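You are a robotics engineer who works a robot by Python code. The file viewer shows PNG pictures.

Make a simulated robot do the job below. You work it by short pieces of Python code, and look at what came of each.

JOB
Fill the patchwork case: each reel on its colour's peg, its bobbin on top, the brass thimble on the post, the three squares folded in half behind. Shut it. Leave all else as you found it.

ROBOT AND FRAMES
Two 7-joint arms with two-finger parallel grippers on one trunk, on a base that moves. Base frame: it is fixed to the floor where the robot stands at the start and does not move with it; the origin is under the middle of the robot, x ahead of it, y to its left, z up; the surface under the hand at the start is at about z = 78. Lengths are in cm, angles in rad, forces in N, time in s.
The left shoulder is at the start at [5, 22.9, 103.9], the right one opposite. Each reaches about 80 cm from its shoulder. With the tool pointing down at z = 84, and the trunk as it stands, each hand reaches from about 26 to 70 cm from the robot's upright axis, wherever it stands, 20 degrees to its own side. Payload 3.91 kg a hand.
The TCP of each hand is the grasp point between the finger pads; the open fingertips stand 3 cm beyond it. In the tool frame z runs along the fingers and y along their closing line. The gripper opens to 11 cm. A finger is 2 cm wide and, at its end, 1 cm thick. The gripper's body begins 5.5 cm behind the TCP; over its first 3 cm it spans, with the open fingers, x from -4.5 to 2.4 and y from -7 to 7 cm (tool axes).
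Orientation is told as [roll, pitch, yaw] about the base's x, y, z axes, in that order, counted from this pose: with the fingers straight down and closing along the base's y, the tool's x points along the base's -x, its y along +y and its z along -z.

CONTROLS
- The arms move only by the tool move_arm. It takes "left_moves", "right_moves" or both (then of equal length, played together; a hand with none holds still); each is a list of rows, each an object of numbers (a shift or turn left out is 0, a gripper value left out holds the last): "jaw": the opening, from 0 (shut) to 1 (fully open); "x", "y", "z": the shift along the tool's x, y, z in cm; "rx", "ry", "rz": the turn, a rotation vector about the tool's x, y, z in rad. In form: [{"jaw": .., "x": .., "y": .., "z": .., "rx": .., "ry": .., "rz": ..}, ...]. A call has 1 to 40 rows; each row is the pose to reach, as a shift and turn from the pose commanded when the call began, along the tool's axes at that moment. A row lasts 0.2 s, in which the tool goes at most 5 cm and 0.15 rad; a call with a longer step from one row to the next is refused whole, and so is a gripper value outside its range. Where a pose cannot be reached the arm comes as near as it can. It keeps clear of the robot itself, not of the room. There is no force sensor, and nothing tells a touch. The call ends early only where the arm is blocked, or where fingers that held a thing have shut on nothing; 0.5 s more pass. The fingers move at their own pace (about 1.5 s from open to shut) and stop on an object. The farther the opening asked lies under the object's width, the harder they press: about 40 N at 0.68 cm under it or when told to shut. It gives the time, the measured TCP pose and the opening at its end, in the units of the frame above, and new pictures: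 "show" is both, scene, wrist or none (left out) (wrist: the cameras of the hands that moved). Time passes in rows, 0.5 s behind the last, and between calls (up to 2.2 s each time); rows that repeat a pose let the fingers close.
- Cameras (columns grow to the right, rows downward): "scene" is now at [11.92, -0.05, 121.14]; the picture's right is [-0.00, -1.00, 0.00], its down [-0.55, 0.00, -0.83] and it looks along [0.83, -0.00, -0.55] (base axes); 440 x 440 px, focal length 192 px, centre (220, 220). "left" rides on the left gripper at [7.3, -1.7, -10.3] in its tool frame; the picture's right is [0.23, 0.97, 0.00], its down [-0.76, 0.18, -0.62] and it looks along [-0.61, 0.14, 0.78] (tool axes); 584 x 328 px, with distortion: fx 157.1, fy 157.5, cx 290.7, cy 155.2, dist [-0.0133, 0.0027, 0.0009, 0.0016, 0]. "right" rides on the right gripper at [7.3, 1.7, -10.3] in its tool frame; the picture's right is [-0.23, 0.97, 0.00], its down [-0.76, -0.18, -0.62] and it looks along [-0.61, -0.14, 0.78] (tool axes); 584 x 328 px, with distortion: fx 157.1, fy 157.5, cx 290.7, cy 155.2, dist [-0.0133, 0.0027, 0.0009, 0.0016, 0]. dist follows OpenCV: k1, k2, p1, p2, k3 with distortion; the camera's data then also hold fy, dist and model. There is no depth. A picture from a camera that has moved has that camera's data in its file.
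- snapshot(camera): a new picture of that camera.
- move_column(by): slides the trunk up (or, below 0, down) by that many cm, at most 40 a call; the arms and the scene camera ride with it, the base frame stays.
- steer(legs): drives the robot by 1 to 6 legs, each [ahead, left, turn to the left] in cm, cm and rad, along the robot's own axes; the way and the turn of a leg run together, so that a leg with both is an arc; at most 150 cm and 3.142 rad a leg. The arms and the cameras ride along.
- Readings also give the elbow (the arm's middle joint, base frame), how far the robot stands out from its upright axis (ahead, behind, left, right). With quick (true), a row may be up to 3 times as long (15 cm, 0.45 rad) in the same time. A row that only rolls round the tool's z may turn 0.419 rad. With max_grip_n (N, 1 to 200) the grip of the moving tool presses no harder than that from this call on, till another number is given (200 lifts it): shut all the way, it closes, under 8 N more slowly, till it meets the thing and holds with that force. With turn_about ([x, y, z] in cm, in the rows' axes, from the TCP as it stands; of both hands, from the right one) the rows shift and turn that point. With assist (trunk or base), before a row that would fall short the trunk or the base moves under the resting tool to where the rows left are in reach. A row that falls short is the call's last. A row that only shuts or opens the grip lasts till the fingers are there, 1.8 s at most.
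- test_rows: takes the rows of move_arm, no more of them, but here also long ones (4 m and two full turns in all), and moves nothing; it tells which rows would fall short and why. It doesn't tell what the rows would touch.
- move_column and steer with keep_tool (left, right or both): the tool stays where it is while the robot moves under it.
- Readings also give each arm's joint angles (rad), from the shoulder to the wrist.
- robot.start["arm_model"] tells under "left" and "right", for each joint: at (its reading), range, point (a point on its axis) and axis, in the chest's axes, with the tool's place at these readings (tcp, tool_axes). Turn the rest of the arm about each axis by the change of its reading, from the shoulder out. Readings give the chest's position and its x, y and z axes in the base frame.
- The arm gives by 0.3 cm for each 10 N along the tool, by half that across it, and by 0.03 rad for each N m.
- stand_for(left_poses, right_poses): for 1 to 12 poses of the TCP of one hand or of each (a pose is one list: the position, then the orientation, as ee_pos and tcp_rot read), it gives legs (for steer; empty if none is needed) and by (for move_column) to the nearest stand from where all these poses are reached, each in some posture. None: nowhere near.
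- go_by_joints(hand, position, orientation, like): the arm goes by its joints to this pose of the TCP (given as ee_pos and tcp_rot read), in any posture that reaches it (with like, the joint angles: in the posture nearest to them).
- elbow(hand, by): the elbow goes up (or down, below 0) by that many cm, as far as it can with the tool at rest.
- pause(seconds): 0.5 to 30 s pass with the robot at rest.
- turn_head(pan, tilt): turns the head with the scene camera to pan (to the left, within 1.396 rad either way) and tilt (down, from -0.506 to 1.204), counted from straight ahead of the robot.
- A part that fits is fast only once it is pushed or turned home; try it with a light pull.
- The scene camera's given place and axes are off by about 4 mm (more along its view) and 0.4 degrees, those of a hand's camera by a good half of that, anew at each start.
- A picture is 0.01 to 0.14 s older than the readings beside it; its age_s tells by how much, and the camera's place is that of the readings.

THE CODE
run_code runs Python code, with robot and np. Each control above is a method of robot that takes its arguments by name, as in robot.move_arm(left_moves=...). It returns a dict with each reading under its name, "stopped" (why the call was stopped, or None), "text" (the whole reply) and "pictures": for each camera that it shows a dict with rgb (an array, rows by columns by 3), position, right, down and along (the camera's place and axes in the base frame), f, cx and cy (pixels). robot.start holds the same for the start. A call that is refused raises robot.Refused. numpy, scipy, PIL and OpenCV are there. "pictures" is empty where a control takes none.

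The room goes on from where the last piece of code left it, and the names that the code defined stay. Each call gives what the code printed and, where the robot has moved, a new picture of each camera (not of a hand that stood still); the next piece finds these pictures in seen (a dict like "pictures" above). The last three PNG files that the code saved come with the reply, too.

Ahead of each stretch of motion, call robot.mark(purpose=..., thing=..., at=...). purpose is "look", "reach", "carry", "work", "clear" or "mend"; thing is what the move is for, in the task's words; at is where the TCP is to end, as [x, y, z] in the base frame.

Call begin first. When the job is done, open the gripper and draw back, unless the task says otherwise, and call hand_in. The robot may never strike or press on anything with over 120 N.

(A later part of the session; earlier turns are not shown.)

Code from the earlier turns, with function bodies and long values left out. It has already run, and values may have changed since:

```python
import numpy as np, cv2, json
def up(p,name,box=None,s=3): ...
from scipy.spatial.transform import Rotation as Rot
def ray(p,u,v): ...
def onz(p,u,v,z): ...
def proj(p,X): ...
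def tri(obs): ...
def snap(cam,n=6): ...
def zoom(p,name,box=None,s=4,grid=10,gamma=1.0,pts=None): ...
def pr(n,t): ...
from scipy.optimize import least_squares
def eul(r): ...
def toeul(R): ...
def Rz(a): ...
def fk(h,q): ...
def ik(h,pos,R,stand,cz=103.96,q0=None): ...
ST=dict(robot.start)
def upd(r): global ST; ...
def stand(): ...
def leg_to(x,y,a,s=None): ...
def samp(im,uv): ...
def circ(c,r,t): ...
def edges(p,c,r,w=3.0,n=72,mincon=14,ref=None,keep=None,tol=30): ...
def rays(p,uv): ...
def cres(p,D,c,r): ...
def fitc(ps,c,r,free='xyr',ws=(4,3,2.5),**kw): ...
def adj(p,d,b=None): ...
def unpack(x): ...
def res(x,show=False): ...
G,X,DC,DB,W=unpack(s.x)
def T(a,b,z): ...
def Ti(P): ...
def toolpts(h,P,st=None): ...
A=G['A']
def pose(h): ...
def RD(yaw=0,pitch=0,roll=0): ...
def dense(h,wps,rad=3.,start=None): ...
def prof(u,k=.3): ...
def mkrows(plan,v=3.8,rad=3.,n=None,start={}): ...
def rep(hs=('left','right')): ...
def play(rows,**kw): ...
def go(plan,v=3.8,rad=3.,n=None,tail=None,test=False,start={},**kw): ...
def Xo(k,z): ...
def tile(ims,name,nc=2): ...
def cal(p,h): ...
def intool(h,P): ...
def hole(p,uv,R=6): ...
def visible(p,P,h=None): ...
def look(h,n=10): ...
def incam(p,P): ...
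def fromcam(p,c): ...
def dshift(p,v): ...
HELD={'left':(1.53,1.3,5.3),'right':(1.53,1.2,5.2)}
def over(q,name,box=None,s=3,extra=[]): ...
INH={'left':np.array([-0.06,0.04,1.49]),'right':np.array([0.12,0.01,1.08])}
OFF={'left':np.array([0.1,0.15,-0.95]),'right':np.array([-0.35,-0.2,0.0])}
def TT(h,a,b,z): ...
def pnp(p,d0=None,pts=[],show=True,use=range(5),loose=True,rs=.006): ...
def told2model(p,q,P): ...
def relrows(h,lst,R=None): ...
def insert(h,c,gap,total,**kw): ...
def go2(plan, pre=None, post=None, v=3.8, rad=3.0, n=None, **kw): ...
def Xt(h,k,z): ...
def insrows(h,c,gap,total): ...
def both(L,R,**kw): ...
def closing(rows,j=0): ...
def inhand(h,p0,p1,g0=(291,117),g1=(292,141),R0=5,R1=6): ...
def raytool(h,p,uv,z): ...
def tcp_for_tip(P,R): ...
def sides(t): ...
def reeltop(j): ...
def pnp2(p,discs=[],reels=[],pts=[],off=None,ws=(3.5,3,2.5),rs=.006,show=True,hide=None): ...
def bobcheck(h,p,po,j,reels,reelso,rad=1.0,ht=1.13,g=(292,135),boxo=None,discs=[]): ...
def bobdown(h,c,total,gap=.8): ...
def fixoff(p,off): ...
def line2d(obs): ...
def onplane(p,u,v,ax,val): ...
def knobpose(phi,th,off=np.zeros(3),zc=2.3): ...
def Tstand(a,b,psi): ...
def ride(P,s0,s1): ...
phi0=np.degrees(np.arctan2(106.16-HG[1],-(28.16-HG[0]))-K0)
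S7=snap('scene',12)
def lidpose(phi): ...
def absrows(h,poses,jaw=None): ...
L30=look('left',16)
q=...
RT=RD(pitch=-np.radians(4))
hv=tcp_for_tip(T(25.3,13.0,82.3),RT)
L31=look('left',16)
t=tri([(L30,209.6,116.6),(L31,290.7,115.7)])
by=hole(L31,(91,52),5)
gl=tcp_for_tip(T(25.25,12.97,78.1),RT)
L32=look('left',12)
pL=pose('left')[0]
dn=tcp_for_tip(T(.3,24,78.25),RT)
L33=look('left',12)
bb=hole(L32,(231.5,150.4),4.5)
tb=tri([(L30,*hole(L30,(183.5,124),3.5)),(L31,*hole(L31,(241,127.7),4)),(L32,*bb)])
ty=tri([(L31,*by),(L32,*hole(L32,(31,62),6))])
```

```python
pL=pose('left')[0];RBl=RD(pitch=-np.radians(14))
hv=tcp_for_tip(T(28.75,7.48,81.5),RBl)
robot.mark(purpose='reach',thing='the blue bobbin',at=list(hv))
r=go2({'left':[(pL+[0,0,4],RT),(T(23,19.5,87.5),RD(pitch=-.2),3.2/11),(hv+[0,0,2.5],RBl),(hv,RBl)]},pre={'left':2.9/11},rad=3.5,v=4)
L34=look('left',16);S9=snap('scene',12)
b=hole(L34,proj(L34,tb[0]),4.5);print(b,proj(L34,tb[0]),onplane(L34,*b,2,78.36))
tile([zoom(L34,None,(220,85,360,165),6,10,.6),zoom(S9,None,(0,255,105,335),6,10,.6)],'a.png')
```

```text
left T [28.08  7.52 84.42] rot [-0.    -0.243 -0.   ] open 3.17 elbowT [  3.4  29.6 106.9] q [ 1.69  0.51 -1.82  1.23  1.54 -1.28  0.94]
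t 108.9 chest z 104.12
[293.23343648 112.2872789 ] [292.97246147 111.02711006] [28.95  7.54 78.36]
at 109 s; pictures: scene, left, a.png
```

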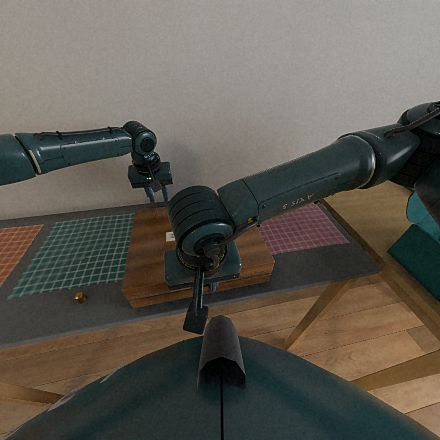

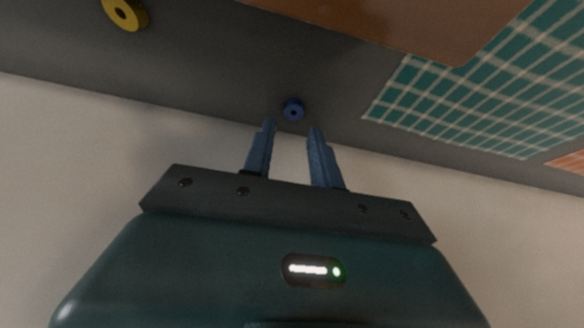

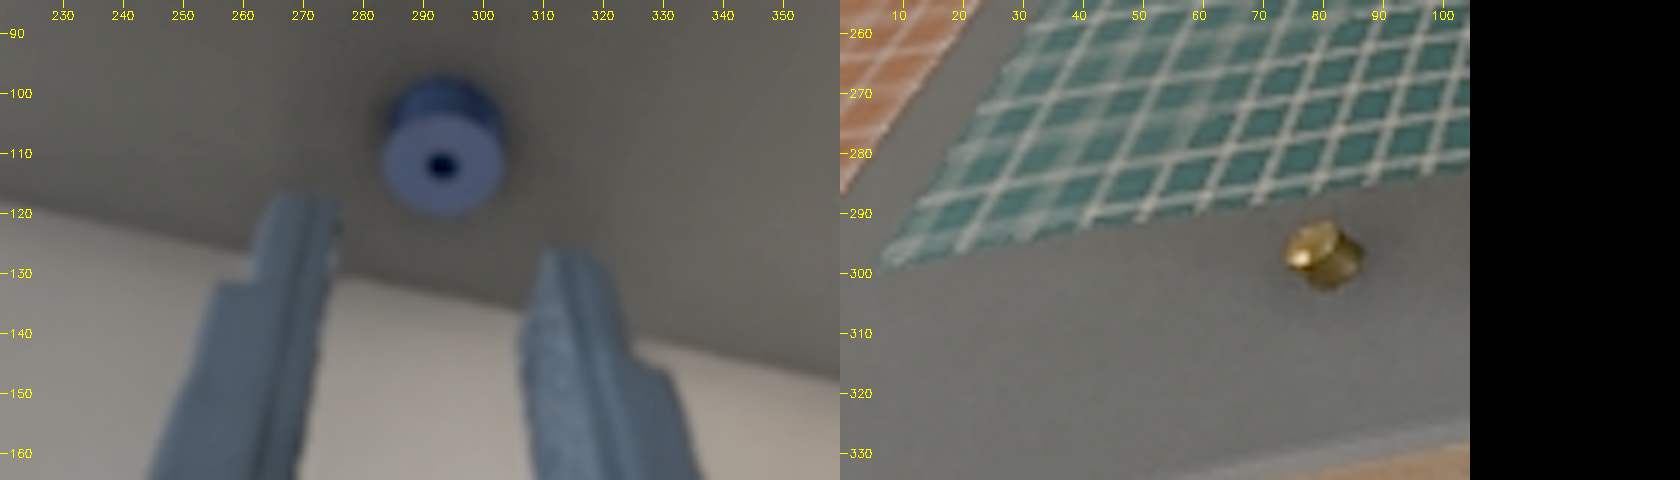

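```python
gl=tcp_for_tip(T(28.98,7.53,77.8),RBl)
robot.mark(purpose='reach',thing='the blue bobbin',at=list(gl))
r=play({'left_moves':closing(mkrows({'left':[(gl+[0,0,1.8],RBl,3.0/11),(gl,RBl,3.0/11)]},n=4)['left_moves'])})
L35=look('left',12)
assert ST['left_opening']>1.6 and not r['stopped']
pL=pose('left')[0];dn=tcp_for_tip(T(.4,35,78.0),RBl)
pl={'left':[(pL+Rz(A)@[0,1,4],RBl),(T(25,20,86),RBl),(dn+[0,0,4],RBl),(dn,RBl)]}
go(pl,test=True)
robot.mark(purpose='carry',thing='the blue bobbin to the free strip at the front of the table',at=list(dn))
r=go2(pl,rad=3,v=4)
L36=look('left',12)
tile([zoom(L35,None,(220,85,360,165),6,10,.6),zoom(L36,None,(220,85,360,165),6,10,.6)],'a.png')
b=hole(L34,(124,13),6);print('yellow',b,onplane(L34,*b,2,78.37))
```

```text
left T [28.23  7.58 80.95] rot [ 0.003 -0.246  0.003] open 1.98 elbowT [  3.6  29.2 105.1] q [ 1.62  0.5  -1.83  1.21  1.49 -1.23  0.96]
t 111.3 chest z 104.12
every row is in reach
left T [-0.38 34.98 81.06] rot [ 0.005 -0.244 -0.002] open 1.98 elbowT [-29.1  52.8 101. ] q [ 1.83  1.93 -1.97  2.41  1.23 -1.35  0.72]
t 115.2 chest z 104.06
yellow [119.81148012  12.53315258] [23.87 -6.41 78.37]
at 115 s; pictures: scene, left, a.png
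```

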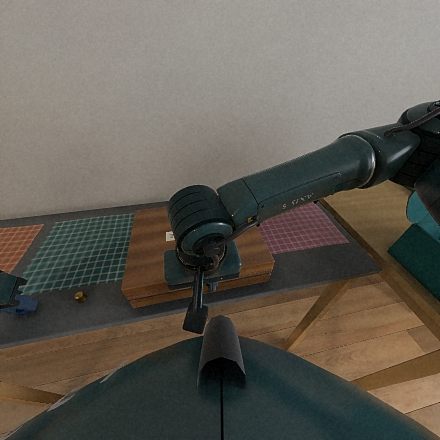

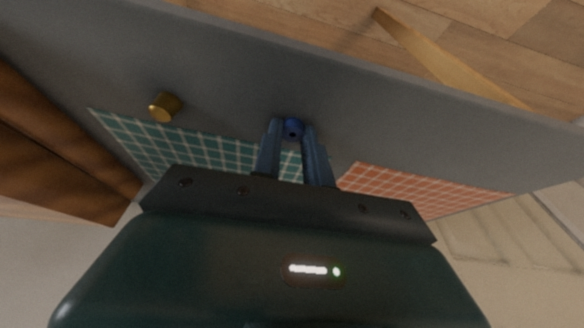

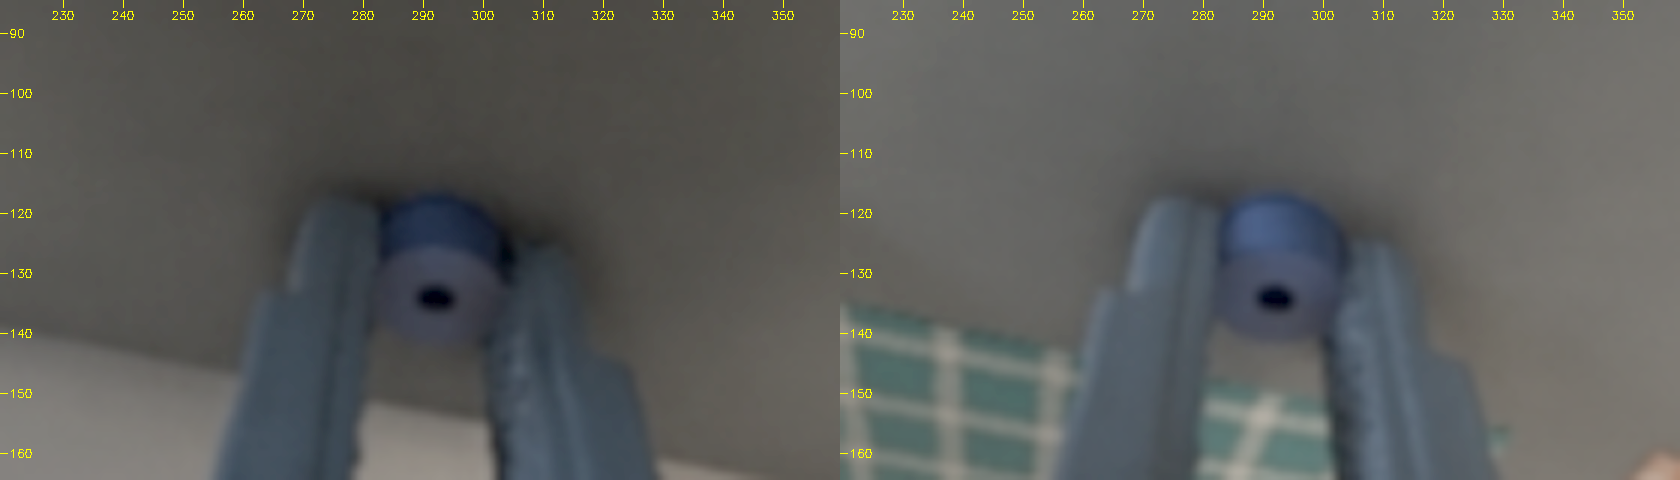

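```python
print('lid back top edge',line2d([(L31,250,71),(L32,260,101.5),(L30,140,95.3),(L31,200,56.7)]))
pL=pose('left')[0];RY=RD(pitch=-np.radians(2))
hv=tcp_for_tip(T(23.85,-6.35,83.2),RY)
pl={'left':[(pL+[0,0,4.5],RBl),(T(22,17,90.5),RD(pitch=-.12),3.2/11),(hv+[0,0,3.5],RY),(hv,RY)]}
go(pl,test=True)
robot.mark(purpose='reach',thing='the yellow bobbin',at=list(hv))
r=go2(pl,pre={'left':2.9/11},rad=4,v=4.2)
L37=look('left',16)
b=hole(L37,proj(L37,ty[0]),4.5);print(b,proj(L37,ty[0]),onplane(L37,*b,2,78.37))
x,E,q=fitc([L37],ty[0],1.02,'xyz',ws=(3,2.5,2));print(Ti(x[:3]).round(2),q)
zoom(L37,'a.png',(220,75,360,155),8,10,.6,E[0])
```

```text
lid back top edge (array([20.03, 84.75]), array([-0.07,  0.1 , -0.05,  0.02]))
every row is in reach
left T [23.84 -6.31 86.09] rot [-0.002 -0.039 -0.002] open 3.17 elbowT [  3.9  16.9 107. ] q [ 1.68  0.1  -1.78  0.86  1.75 -1.47  0.95]
t 120.2 chest z 104.0
[292.22886525 109.72542578] [292.56552227 108.72083876] [23.9  -6.31 78.37]
[23.65 -6.37 78.93] (72, 0.04)
at 120 s; pictures: scene, left, a.png
```

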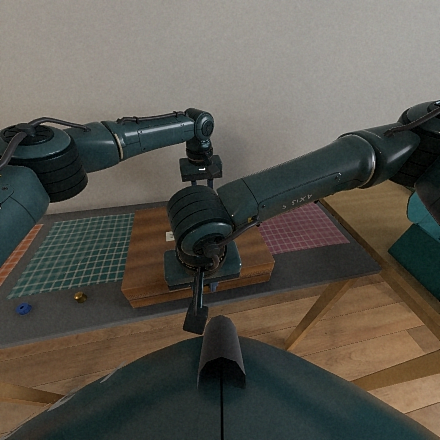

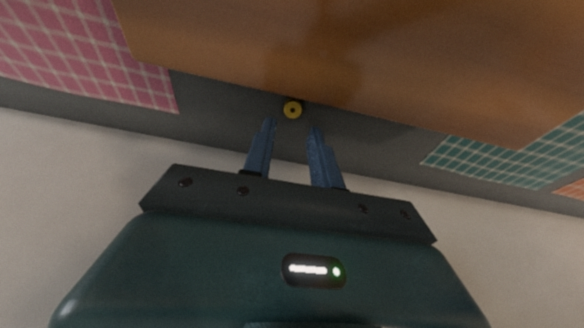

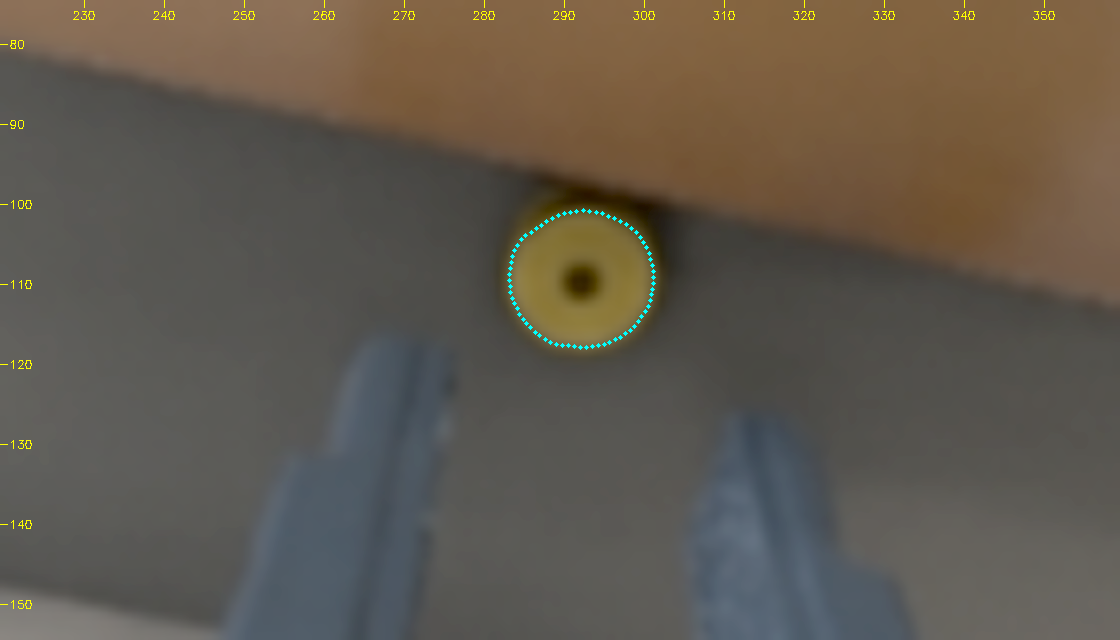

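```python
gl=tcp_for_tip(T(23.88,-6.32,77.72),RY)
robot.mark(purpose='reach',thing='the yellow bobbin',at=list(gl))
r=play({'left_moves':closing(mkrows({'left':[(gl+[0,0,2.5],RY,3.0/11),(gl,RY,3.0/11)]},n=5)['left_moves'])})
zinY=pose('left')[0][2]-78.42
assert ST['left_opening']>1.6 and not r['stopped']
pL=pose('left')[0];wt=T(6,25,91)
robot.mark(purpose='carry',thing="the yellow bobbin out of the lid's way",at=list(wt))
r=go2({'left':[(pL+[0,0,9.5],RY),(T(20,14,91),RY),(wt,RY)]},rad=4,v=4.2)
L38=look('left',12);b=hole(L38,(292,135),5);print(b,zinY)
zoom(L38,'a.png',(220,85,360,165),8,10,.6)
```

```text
left T [23.76 -6.19 80.8 ] rot [ 0.    -0.03   0.005] open 1.98 elbowT [  4.   16.6 104. ] q [ 1.58  0.09 -1.79  0.84  1.7  -1.4   0.95]
t 122.8 chest z 104.0
left T [ 6.02 24.95 90.73] rot [-0.009 -0.038 -0.004] open 1.95 elbowT [-12.3  49.4 107. ] q [ 1.96  1.34 -1.79  2.15  1.7  -1.62  1.  ]
t 126.5 chest z 103.97
[292.05944685 135.90616792] 2.3799999999999955
at 127 s; pictures: scene, left, a.png
```

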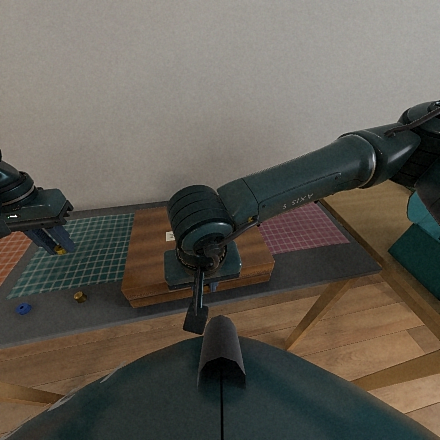

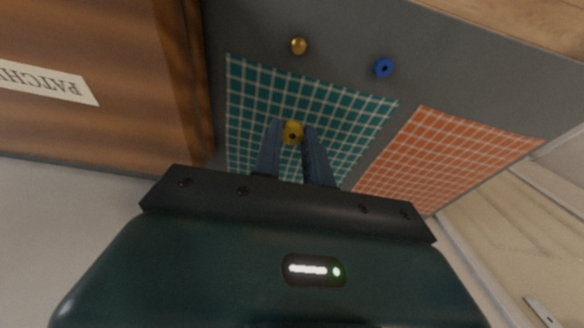

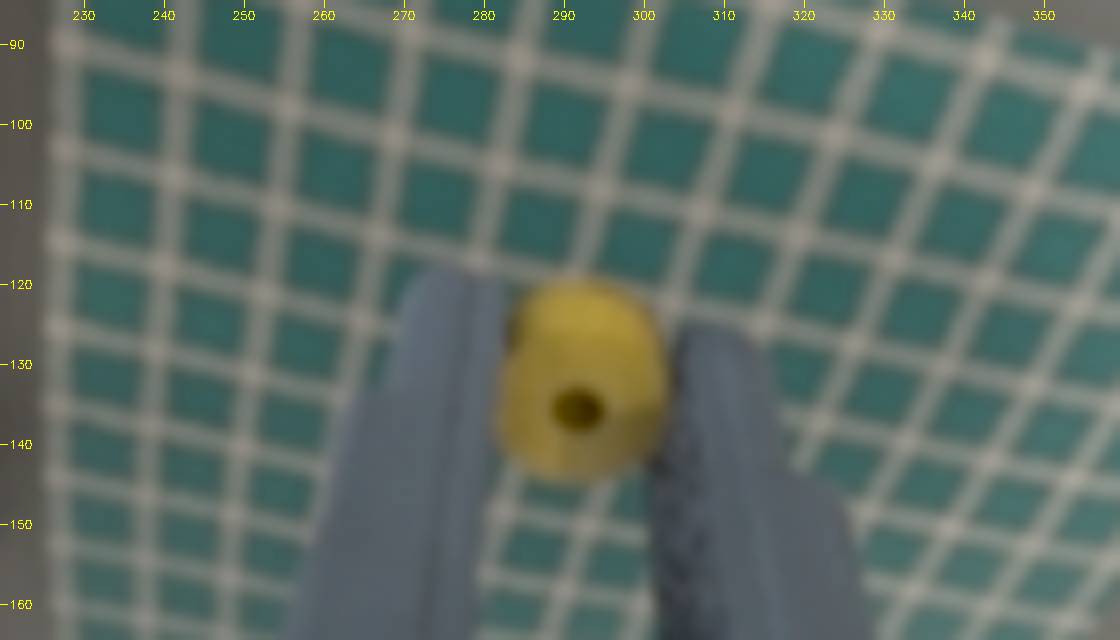

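```python
N=22;ps=[lidpose(3+(phi0-.3-3)*prof((i+1)/N)) for i in range(N)]
d0=pose('right')[0]-lidpose(3)[0]
ps=[(p+d0*max(0,1-(i+1)/10),R) for i,(p,R) in enumerate(ps)]
robot.mark(purpose='work',thing="the case's lid, opened again",at=list(ps[-1][0]))
r=play({'right_moves':absrows('right',ps)},max_grip_n=15);print(Ti(ps[-1][0]))
R39=look('right',12);S10=snap('scene',16)
Sm=adj(S10,DC['S'])
zoom(S10,'a.png',(100,100,290,320),5,10,.7,proj(Sm,[X[k] for k in('l_l','l_r','c_nl','c_nr','cb_nl','cb_nr','c_fl','top1','top3','thim')]))
zoom(R39,'b.png',(220,80,360,180),6,10,.7,proj(R39,toolpts('right',[[0,0,2.3],[0,0,3]])))
```

```text
right T [ 26.44  -2.74 107.66] rot [ 0.005 -0.686  0.002] open 1.95 elbowT [ -6.7 -23.1 115.5] q [ 1.96 -0.12 -1.57  0.87 -1.74  1.3  -2.3 ]
t 131.3 chest z 104.06
[ 26.50103077  -2.83976592 107.69773087]
at 131 s; pictures: scene, right, a.png, b.png
```

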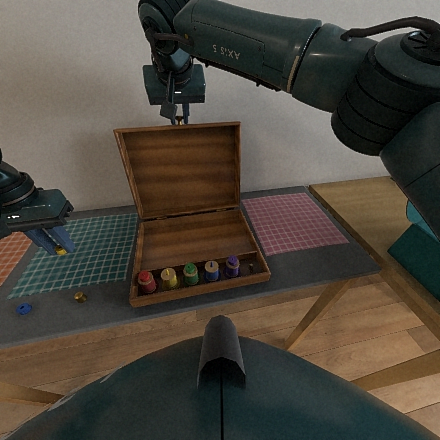

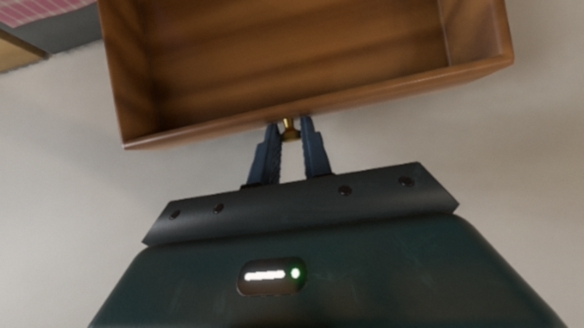

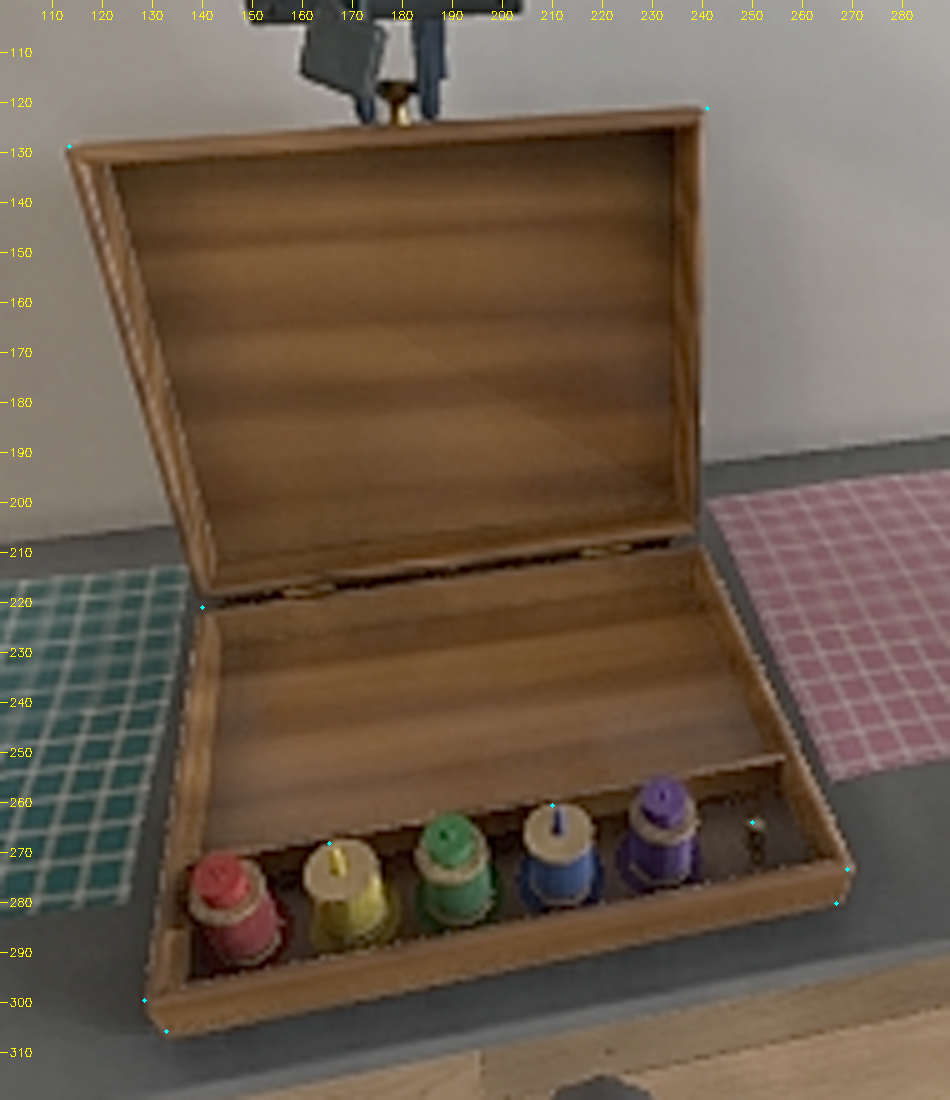

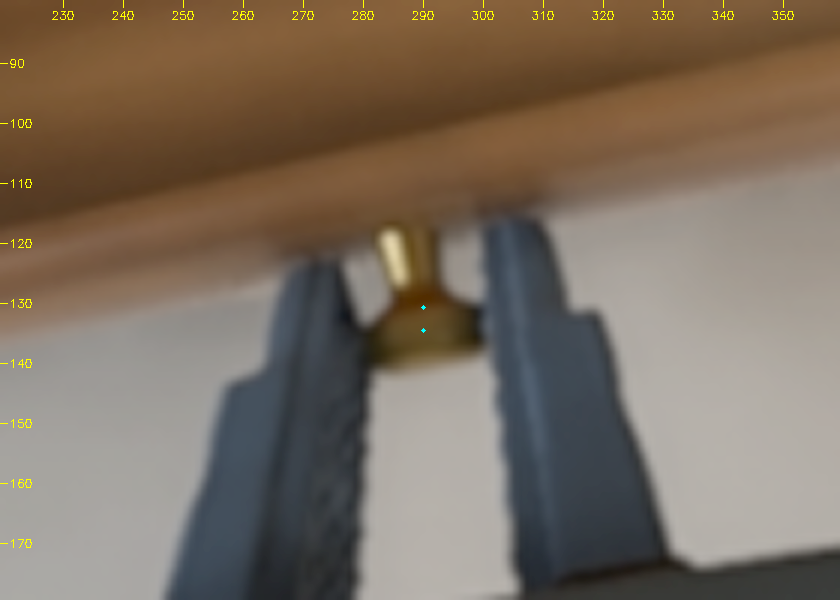

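```python
def caseshift(Pa,Pb,base=(0,0,0)):
    a=adj(Pa,DC['S']);b=adj(Pb,DC['S']);ga=a['rgb'].astype(float);gb=b['rgb'].astype(float)
    P=[]
    for j in range(5):
        for r_ in(1.2,1.5,1.8): P+=list(circ(T(0,(2-j)*G['s'],82.93),r_,np.linspace(0,6.28,30)))
    for s_ in np.linspace(-17.9,13,120):
        for dz in(-.3,0,.3): P.append(T(-3.8,s_,78.2+dz))
    for s_ in np.linspace(-3.8,20,80):
        for dz in(-.3,0,.3): P+=[T(s_,12.79+dz,81.1),T(s_,-17.68+dz,81.1)]
    P=np.array(P);ca=samp(ga,proj(a,P))
    def f(v): return (samp(gb,proj(b,casefwd(P,v)))-ca).ravel()/10
    return least_squares(f,np.array(base,float),loss='soft_l1',x_scale=[.1,.1,.005],diff_step=None).x
def casefwd(P,v):
    o=T(0,0,0);return (np.array(P)-o)@Rz(v[2]).T+o+Rz(A)@[v[0],v[1],0]
CS=caseshift(S7,S10,(-.1,-.2,.01));print(CS.round(3))
def tocase(p):
    q=dict(p);o=T(0,0,0);Ri=Rz(-CS[2]);g=lambda P:Ri@(np.array(P)-o-Rz(A)@[CS[0],CS[1],0])+o
    q.update(position=g(p['position']),right=Ri@p['right'],down=Ri@p['down'],along=Ri@p['along'],tool=(g(p['tool'][0]),Ri@p['tool'][1]));return q
def TC(h,a,b,z): return casefwd(T(a,b,z),CS)+Rz(A)@OFF[h]
def bobcheck(h,p,po,j,reels,reelso,rad=1.0,ht=1.13,g=(292,135),b=None,zin=None):
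    p=tocase(p);q=pnp2(p,[],reels,ws=(4.5,3.5,2.5,2),rs=.003)
    b=hole(p,g,5) if b is None else np.array(b,float);v=raytool(h,p,b,zin or INH[h][2]);top=told2model(p,q,p['tool'][0]+p['tool'][1]@v)
    print('hole',b.round(1),'top',Ti(top).round(3),'target e2',(2-j)*G['s'])
    tt=np.linspace(0,6.28,24);ex=list(circ(top,rad,tt))+list(circ(top-[0,0,ht],rad,tt))+[T(0,(2-j)*G['s'],84.65 if j<5 else 80.45)]
    ims=[over(q,None,(215,80,375,160),9,ex)]
    if po is not None:
        qo=pnp2(tocase(po),[],reelso,ws=(5,3.5,2.5,2),rs=.004);c=proj(qo,top);c[0]=np.clip(c[0],80,504);ims.append(over(qo,None,(c[0]-80,c[1]-35,c[0]+80,c[1]+35),9,ex))
    tile(ims,'a.png',1);return Ti(top)
INH['left']=raytool('left',L38,hole(L38,(292,135),5),2.33);HELD['left']=(1.0,2.33,3.5);print(INH['left'])
OFF['left']=np.array([.12,.17,-.92]);OFF['right']=np.array([-.25,-.1,-.35])
```

```text
[-0.2   -0.277  0.015]
[-0.06652213  0.05340886  2.33      ]
at 131 s; pictures: none, as the robot has not moved
```

```python
pR,RRn=pose('right');hv=TC('left',0,4.8,86.55)-RY@INH['left']
pl={'right':[(pR-5*RRn[:,2],RRn),(T(8,-15,104),RD(pitch=-.3)),(TC('right',0,-18,92),RD())],'left':[(hv+Rz(A)@[1,6,1.8],RY),(hv,RY)]}
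robot.mark(purpose='carry',thing='the yellow bobbin to the yellow reel, while the right hand lets go of the lid',at=list(hv))
r=go2(pl,pre={'right':3.4/11},rad=3,v=4.2)
L40=look('left',16);R40=look('right',16)
t=bobcheck('left',L40,R40,1,[0,2,3,4],[1,2,3,4])
```

```text
right T [ -0.   -18.31  91.39] rot [ 0.005 -0.005  0.003] open 3.35 elbowT [-14.3 -44.9 109.3] q [ 1.78  0.65 -1.6   2.   -1.38  1.59 -2.  ]
left T [-0.27  4.66 87.88] rot [ 0.002 -0.035  0.002] open 1.95 elbowT [  1.   34.4 111. ] q [ 1.86  0.67 -1.78  2.21  1.71 -1.43  1.71]
t 134.8 chest z 104.05
pnp [('r0', 14), ('r2', 15), ('r3', 38), ('r4', 17)] pts [] OFF [ 0.03  0.   -0.97] rot [ 0.      0.0025 -0.0029] bias [ 0.   -0.01  0.21 -0.04]
hole [291.7 135.8] top [ 0.094  4.967 86.519] target e2 4.804411163028258
pnp [('r1', 35), ('r2', 28), ('r3', 38), ('r4', 27)] pts [] OFF [-0.44 -0.08 -0.49] rot [-0.0001  0.0015 -0.0069] bias [0.16 0.14 0.2  0.13]
at 135 s; pictures: scene, right, left, a.png
```

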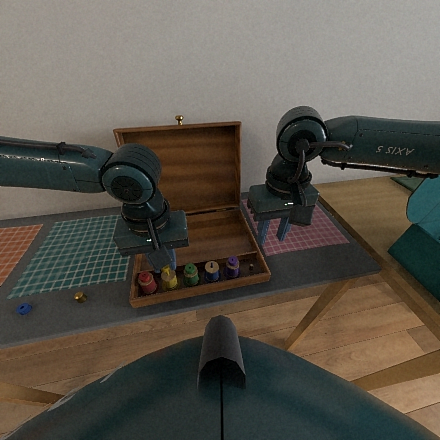

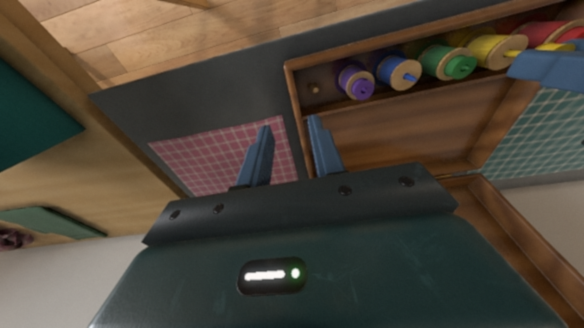

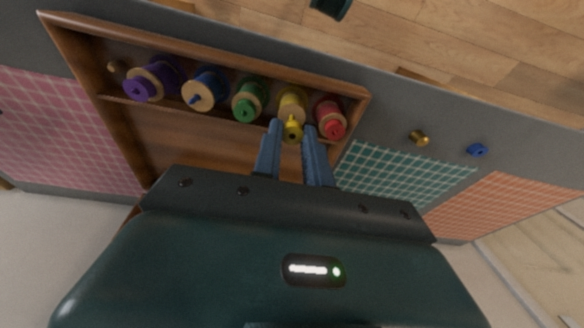

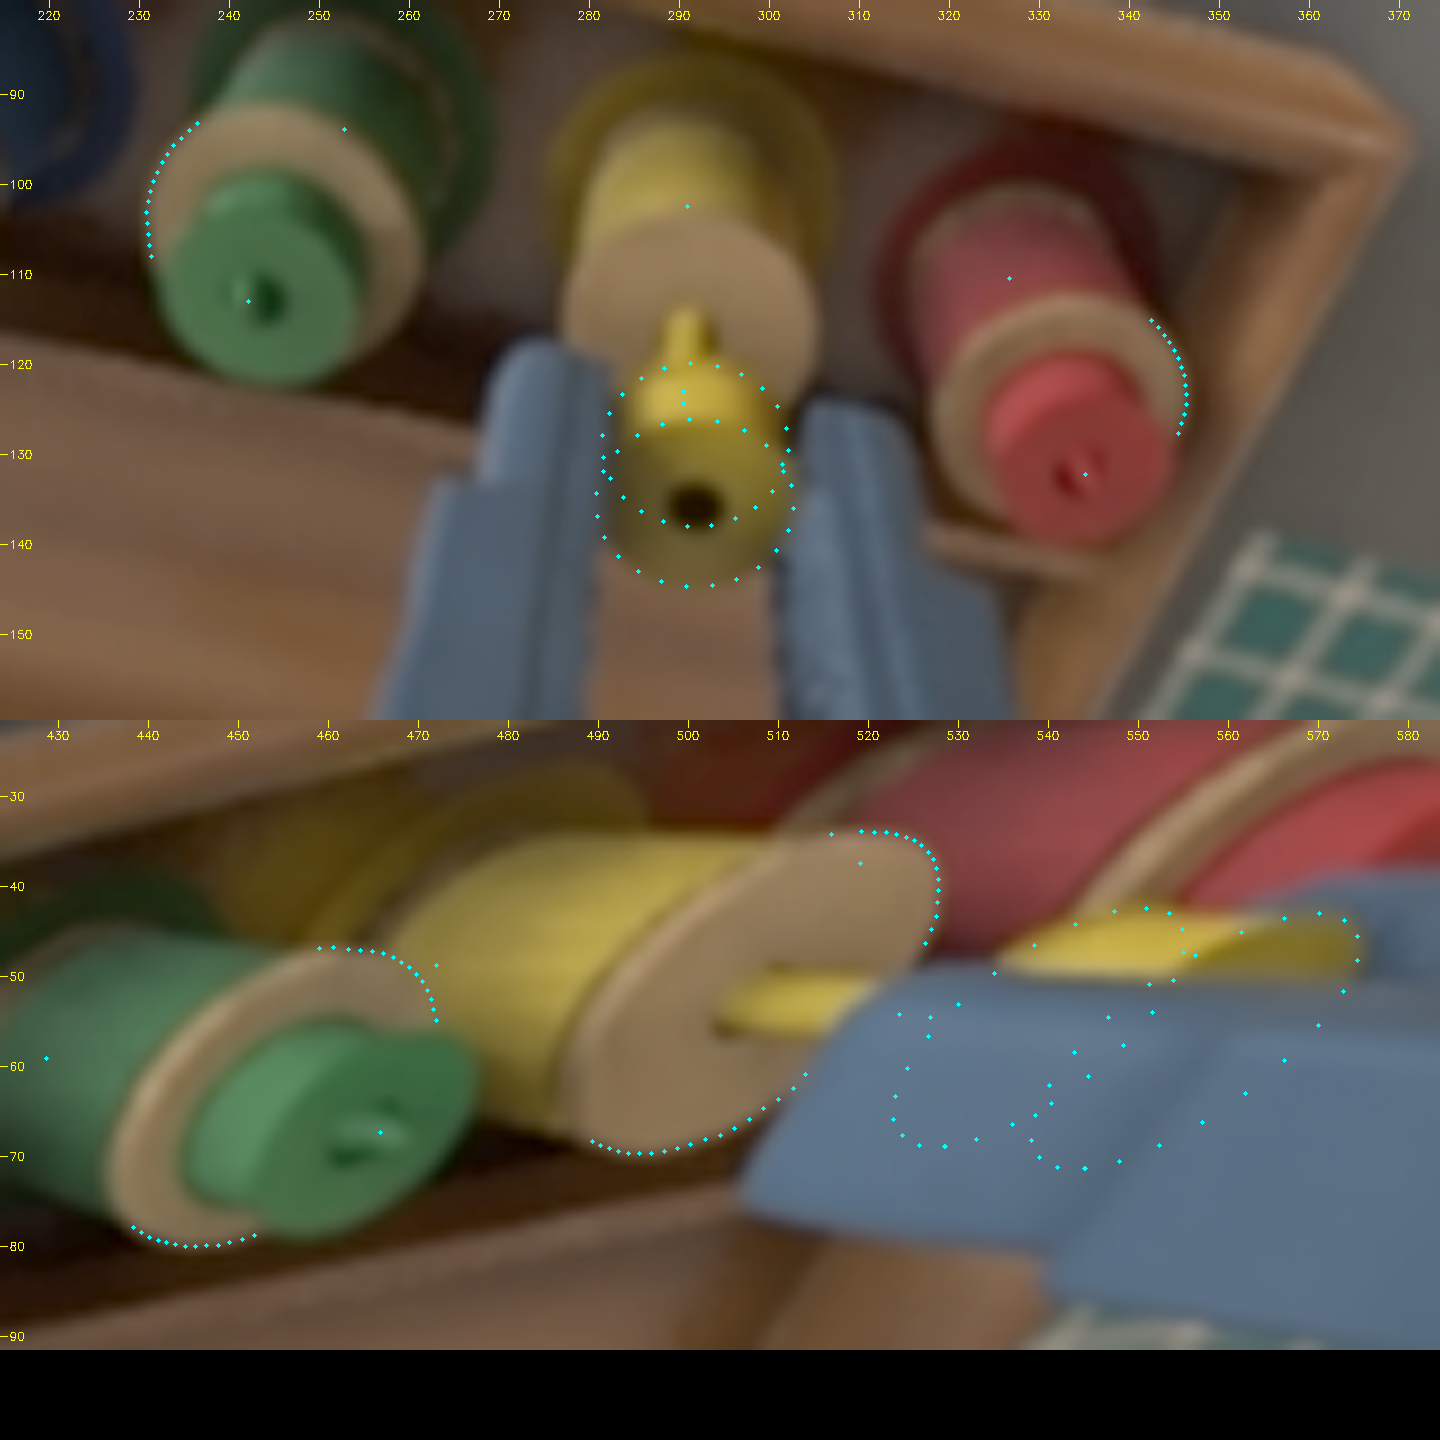

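```python
robot.mark(purpose='carry',thing='the yellow bobbin down onto the yellow reel',at=list(pose('left')[0]-[0,0,2.42]))
r=play({'left_moves':bobdown('left',(-.08,-.12),2.42,.75)})
L41=look('left');R41=look('right')
tile([zoom(L41,None,(215,90,375,160),8,10,.6),zoom(R41,None,(424,15,584,85),8,10,.7)],'a.png',1)
b=hole(L38,(385,68),5);print('blue',onplane(L38,*b,2,78.55))
```

```text
left T [-0.35  4.52 85.48] rot [ 0.    -0.035 -0.   ] open 1.95 elbowT [  1.5  34.  109.8] q [ 1.81  0.66 -1.81  2.21  1.64 -1.39  1.73]
t 136.4 chest z 104.05
blue [ 0.09 35.09 78.55]
at 136 s; pictures: scene, left, a.png
```

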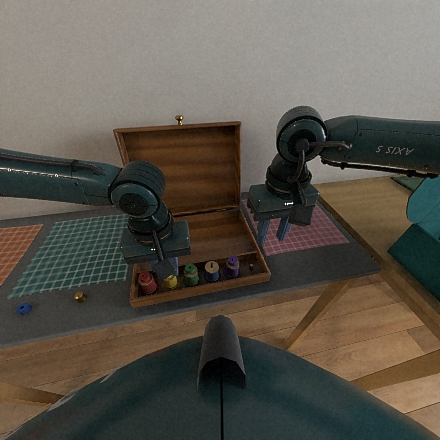

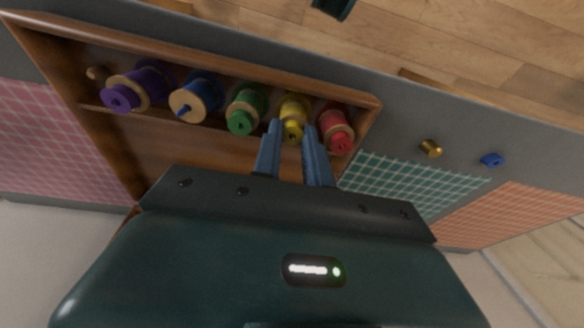

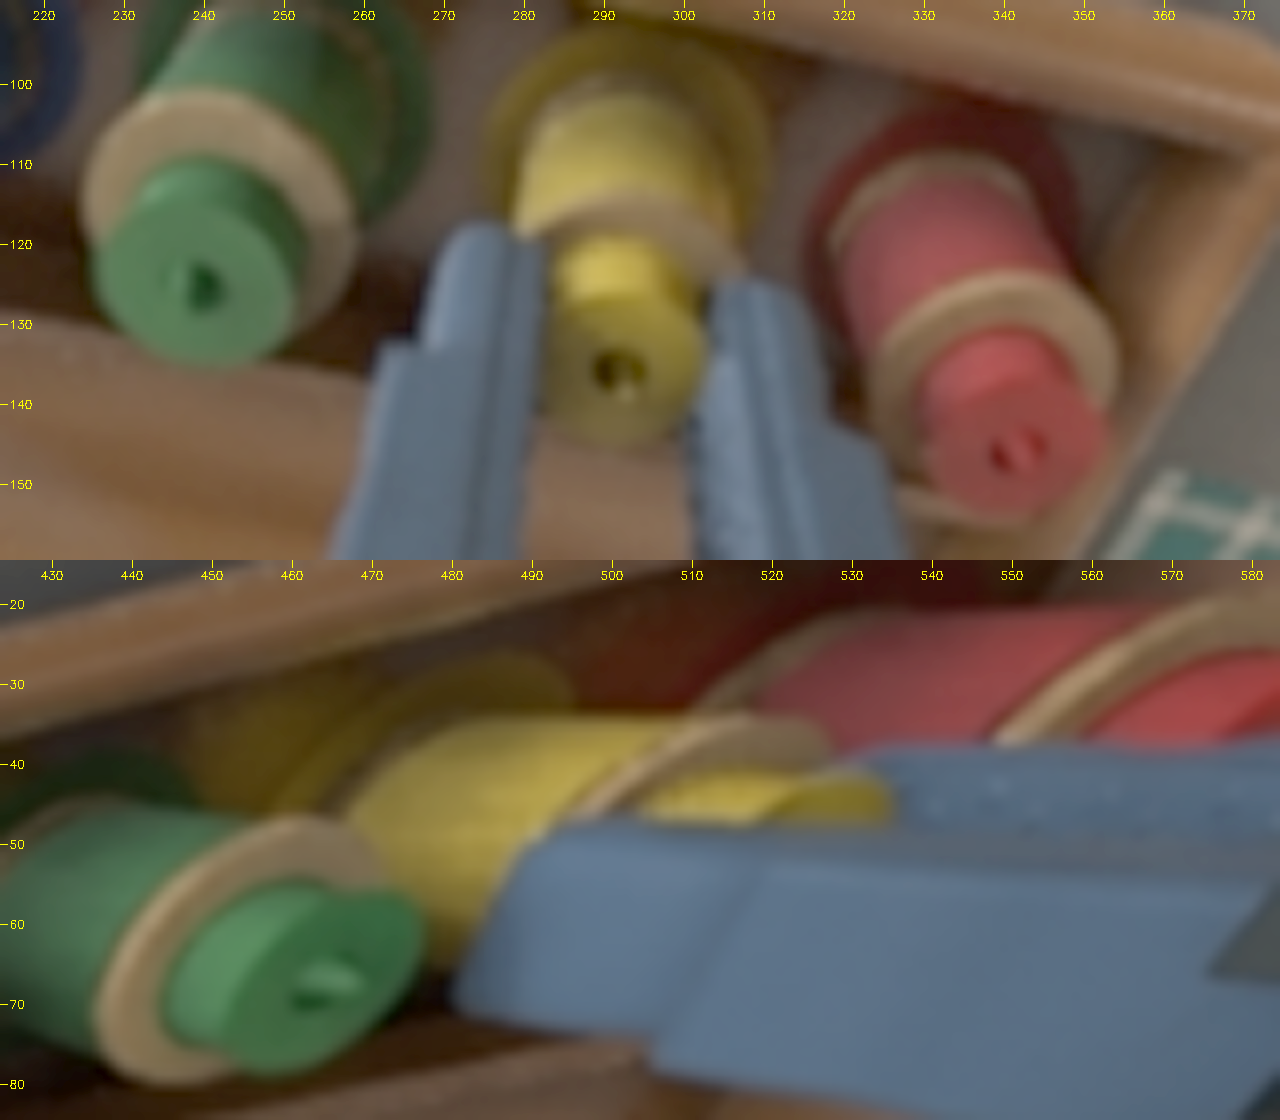

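```python
FL=np.array([[-2,b,z] for b,z in [(-52,89),(-49,89.5),(-46.5,91.5),(-45,94),(-44.5,97),(-44.5,100),(-44.6,103),(-45.5,106),(-47.5,108),(-50,109),(-53,109),(-54,112),(-55,116),(-58,117)]+[(b,z) for b in(-48,-52,-56,-60) for z in(93,98,103,107)]])
def segd(P,a,b):
    t=np.clip((P-a)@(b-a)/((b-a)@(b-a)),0,1);return np.linalg.norm(P-a-t[:,None]*(b-a),axis=1).min()
def clear(pts):
    s,e,w=[Ti(pts[i]) for i in(1,3,5)];return round(segd(FL,e,w),1),round(np.linalg.norm(FL-e,axis=1).min(),1)
def RC(fwd=0,side=0):  # closing along e1, camera to the left; fwd: fingers point ahead; side: wrist leans left
    return Rz(A)@Rot.from_rotvec([0,-np.radians(fwd),0]).as_matrix()@Rot.from_rotvec([-np.radians(side),0,0]).as_matrix()@eul([0,0,-np.pi/2])
qR=np.array([1.7,.65,-1.7,1.5,-1.5,1.5,-.6]);qL=np.array([1.7,.3,-1.8,1.3,1.7,-1.35,-.3])
for s_ in[(-36,.5,-.4),(-36,-1,-.4),(-37,0,-.42),(-36,2,-.45),(-35,2,-.5),(-36,-2,-.35)]:
    st=Tstand(*s_);print(s_)
    for h,q0,P,R in[('right',qR,(15.6,-40.2,78),RC(0,5)),('left',qL,(15.6,-22.8,77.3),RC(0,0)),('right',qR,(15.6,-37,91),RC(10,5)),('left',qL,(7,7.3,79.3),RC(27,0)),('right',qR,(7,-10,80),RC(27,5))]:
        q,e,pts=ik(h,tcp_for_tip(T(*P),R),R,st,q0=q0);print('  ',h,P,q.round(2),round(e,2),Ti(pts[3]).round(1),clear(pts) if h=='right' else '')
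```

```text
(-36, 0.5, -0.4)
   right (15.6, -40.2, 78) [ 1.56  0.24 -1.74  0.75 -1.54  1.46 -1.46] 0.0 [-14.3 -39.4 103.3] (np.float64(5.7), np.float64(13.3))
   left (15.6, -22.8, 77.3) [ 1.58 -0.03 -1.8   0.85  1.74 -1.41 -0.3 ] 0.0 [  4.9   4.9 103.9] 
   right (15.6, -37, 91) [ 1.78  0.37 -1.66  1.09 -1.53  1.51 -1.25] 0.0 [-17.2 -42.5 109.9] (np.float64(8.4), np.float64(16.0))
   left (7, 7.3, 79.3) [ 1.68  1.01 -1.92  2.48  0.96 -1.52  0.36] 0.0 [  4.   35.8 105.3] 
   right (7, -10, 80) [ 1.61  0.12 -1.75  1.83 -2.07  1.38 -0.15] 0.0 [-12.4 -36.1 104.8] (np.float64(13.5), np.float64(13.5))
(-36, -1, -0.4)
   right (15.6, -40.2, 78) [ 1.56  0.23 -1.74  0.79 -1.54  1.46 -1.41] 0.0 [-14.2 -40.8 103.4] (np.float64(4.9), np.float64(12.7))
   left (15.6, -22.8, 77.3) [ 1.6   0.03 -1.81  0.95  1.73 -1.39 -0.27] 0.0 [  5.7   5.2 104.3] 
   right (15.6, -37, 91) [ 1.78  0.35 -1.66  1.11 -1.53  1.51 -1.21] 0.0 [-16.9 -43.6 110. ] (np.float64(8.0), np.float64(15.6))
   left (7, 7.3, 79.3) [ 1.57  1.09 -1.8   2.49  0.93 -1.56  0.28] 0.29 [  2.7  36.3 103.5] 
   right (7, -10, 80) [ 1.61  0.07 -1.75  1.81 -2.06  1.39 -0.13] 0.0 [-11.8 -36.3 104.8] (np.float64(13.0), np.float64(13.0))
(-37, 0, -0.42)
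   right (15.6, -40.2, 78) [ 1.55  0.13 -1.73  0.59 -1.53  1.46 -1.52] 0.0 [-14.3 -37.4 102.9] (np.float64(6.9), np.float64(14.2))
   left (15.6, -22.8, 77.3) [ 1.59  0.01 -1.81  0.87  1.74 -1.4  -0.31] 0.0 [  4.6   4.8 104. ] 
   right (15.6, -37, 91) [ 1.77  0.29 -1.66  0.99 -1.52  1.51 -1.29] 0.0 [-17.5 -41.4 109.8] (np.float64(8.9), np.float64(16.5))
   left (7, 7.3, 79.3) [ 1.69  1.07 -1.92  2.48  0.95 -1.51  0.32] 0.0 [  2.7  36.2 105.2] 
   right (7, -10, 80) [ 1.61  0.07 -1.75  1.77 -2.05  1.36 -0.18] 0.0 [-13.5 -35.7 104.9] (np.float64(14.6), np.float64(14.6))
(-36, 2, -0.45)
   right (15.6, -40.2, 78) [ 1.54  0.11 -1.73  0.55 -1.53  1.46 -1.58] 0.0 [-14.2 -35.7 102.8] (np.float64(7.9), np.float64(15.1))
   left (15.6, -22.8, 77.3) [ 1.59 -0.   -1.81  0.85  1.74 -1.4  -0.28] 0.0 [  5.5   5.1 104. ] 
   right (15.6, -37, 91) [ 1.77  0.29 -1.66  0.97 -1.52  1.5  -1.33] 0.0 [-17.7 -40.  109.8] (np.float64(9.5), np.float64(17.1))
   left (7, 7.3, 79.3) [ 1.68  1.01 -1.93  2.49  0.96 -1.55  0.42] 0.0 [  5.7  35.4 105.3] 
   right (7, -10, 80) [ 1.61  0.11 -1.75  1.81 -2.06  1.36 -0.2 ] 0.0 [-14.1 -35.5 104.8] (np.float64(15.2), np.float64(15.2))
(-35, 2, -0.5)
   right (15.6, -40.2, 78) [ 1.54  0.05 -1.73  0.51 -1.53  1.46 -1.6 ] 0.0 [-14.2 -35.  102.7] (np.float64(8.2), np.float64(15.5))
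   left (15.6, -22.8, 77.3) [ 1.61  0.1  -1.82  1.    1.73 -1.38 -0.19] 0.0 [  8.2   5.9 104.5] 
   right (15.6, -37, 91) [ 1.77  0.24 -1.65  0.96 -1.52  1.5  -1.35] 0.0 [-17.8 -39.6 109.8] (np.float64(9.7), np.float64(17.3))
   left (7, 7.3, 79.3) [ 0.88  1.   -1.07  2.49  0.84 -1.92  0.18] 1.46 [ 5.3 34.7 93.1] 
   right (7, -10, 80) [ 1.61  0.06 -1.74  1.81 -2.06  1.35 -0.21] 0.0 [-14.4 -35.4 104.8] (np.float64(15.5), np.float64(15.5))
(-36, -2, -0.35)
   right (15.6, -40.2, 78) [ 1.58  0.33 -1.75  0.92 -1.55  1.46 -1.33] 0.0 [-13.8 -43.2 103.7] (np.float64(3.4), np.float64(11.9))
   left (15.6, -22.8, 77.3) [ 1.59 -0.02 -1.81  0.91  1.73 -1.4  -0.31] 0.0 [  4.8   4.8 104.1] 
   right (15.6, -37, 91) [ 1.79  0.43 -1.66  1.2  -1.54  1.52 -1.15] 0.0 [-16.3 -45.4 110.1] (np.float64(7.2), np.float64(14.6))
   left (7, 7.3, 79.3) [ 1.68  1.05 -1.92  2.48  0.94 -1.49  0.28] 0.0 [  1.4  36.4 105.2] 
   right (7, -10, 80) [ 1.61  0.09 -1.75  1.83 -2.06  1.42 -0.08] 0.0 [-10.3 -36.8 104.8] (np.float64(11.6), np.float64(11.6))
at 136 s; pictures: none, as the robot has not moved
```

```python
HELD['left']=None
pL=pose('left')[0];gl=T(.25,35.05,80.8)
pl={'left':[(pL+[0,0,3.2],RY),(gl+Rz(A)@[0,-12,8],RD(),3.3/11),(gl+[0,0,4],RD())],'right':[(T(0,-31,92),RD())]}
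robot.mark(purpose='reach',thing='the blue bobbin',at=list(gl))
r=go2(pl,pre={'left':2.9/11},rad=2.5,v=4)
L42=look('left',12);b=hole(L42,(292,116),4.5);P=onz(L42,*b,78.58);print(b,Ti(P).round(2))
assert np.linalg.norm(P[:2]-gl[:2])<.8
gl=np.r_[P[:2],80.8]
r=play({'left_moves':closing(mkrows({'left':[(gl+[0,0,1.8],RD(),3.0/11),(gl,RD(),3.0/11)]},n=4)['left_moves'])},max_grip_n=10)
L43=look('left');b=hole(L43,(292,135),5);zin=pose('left')[0][2]-78.58;print(b,zin)
assert ST['left_opening']>1.6
INH['left']=raytool('left',L43,b,zin);print(INH['left'])
HELD['left']=(1.0,zin,zin+1.15);OFF['left']=np.array([.05,.03,-.92])
pL=pose('left')[0];hv=TC('left',0,-4.8,86.55)-RD()@INH['left']
robot.mark(purpose='carry',thing='the blue bobbin to the blue reel',at=list(hv))
r=go2({'left':[(np.r_[pL[:2],86],RD()),(hv+Rz(A)@[0,21,1.3],RD()),(hv+Rz(A)@[0,3,1.],RD()),(hv,RD())]},rad=4,v=4.2)
L44=look('left',16)
t=bobcheck('left',L44,None,3,[0,1,2,4],[])
```

```text
left T [ 0.2  35.03 84.88] rot [0.004 0.    0.001] open 3.17 elbowT [-23.9  52.9 102.2] q [ 1.91  1.76 -1.88  2.26  1.53 -1.63  0.7 ]
right T [-2.000e-02 -3.110e+01  9.208e+01] rot [-0.004 -0.003 -0.004] open 3.35 elbowT [-22.5 -50.8 107.8] q [ 1.77  0.98 -1.58  1.97 -1.41  1.67 -2.35]
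t 139.9 chest z 104.08
[291.22590579 115.44092136] [5.000e-02 3.501e+01 7.858e+01]
left T [4.000e-02 3.513e+01 8.088e+01] rot [ 0.002 -0.003 -0.   ] open 2.0 elbowT [-24.1  52.9 102.3] q [ 1.82  1.76 -1.95  2.25  1.45 -1.5   0.7 ]
t 142.4 chest z 104.08
[291.91859625 135.65058037] 2.299999999999997
[-0.01230115  0.02386399  2.3       ]
left T [ 7.00e-02 -5.15e+00  8.79e+01] rot [-0.005 -0.002 -0.002] open 1.98 elbowT [  3.6  24.5 111.2] q [ 1.83  0.34 -1.74  1.93  1.77 -1.41  1.75]
t 146.7 chest z 103.96
pnp [('r0', 26), ('r1', 27), ('r2', 12), ('r4', 14)] pts [] OFF [-0.01  0.08 -1.06] rot [ 0.0002  0.0019 -0.0063] bias [0.18 0.14 0.38 0.31]
hole [292.1 135.8] top [ 0.18  -4.906 86.661] target e2 -4.804411163028258
at 147 s; pictures: scene, right, left, a.png
```

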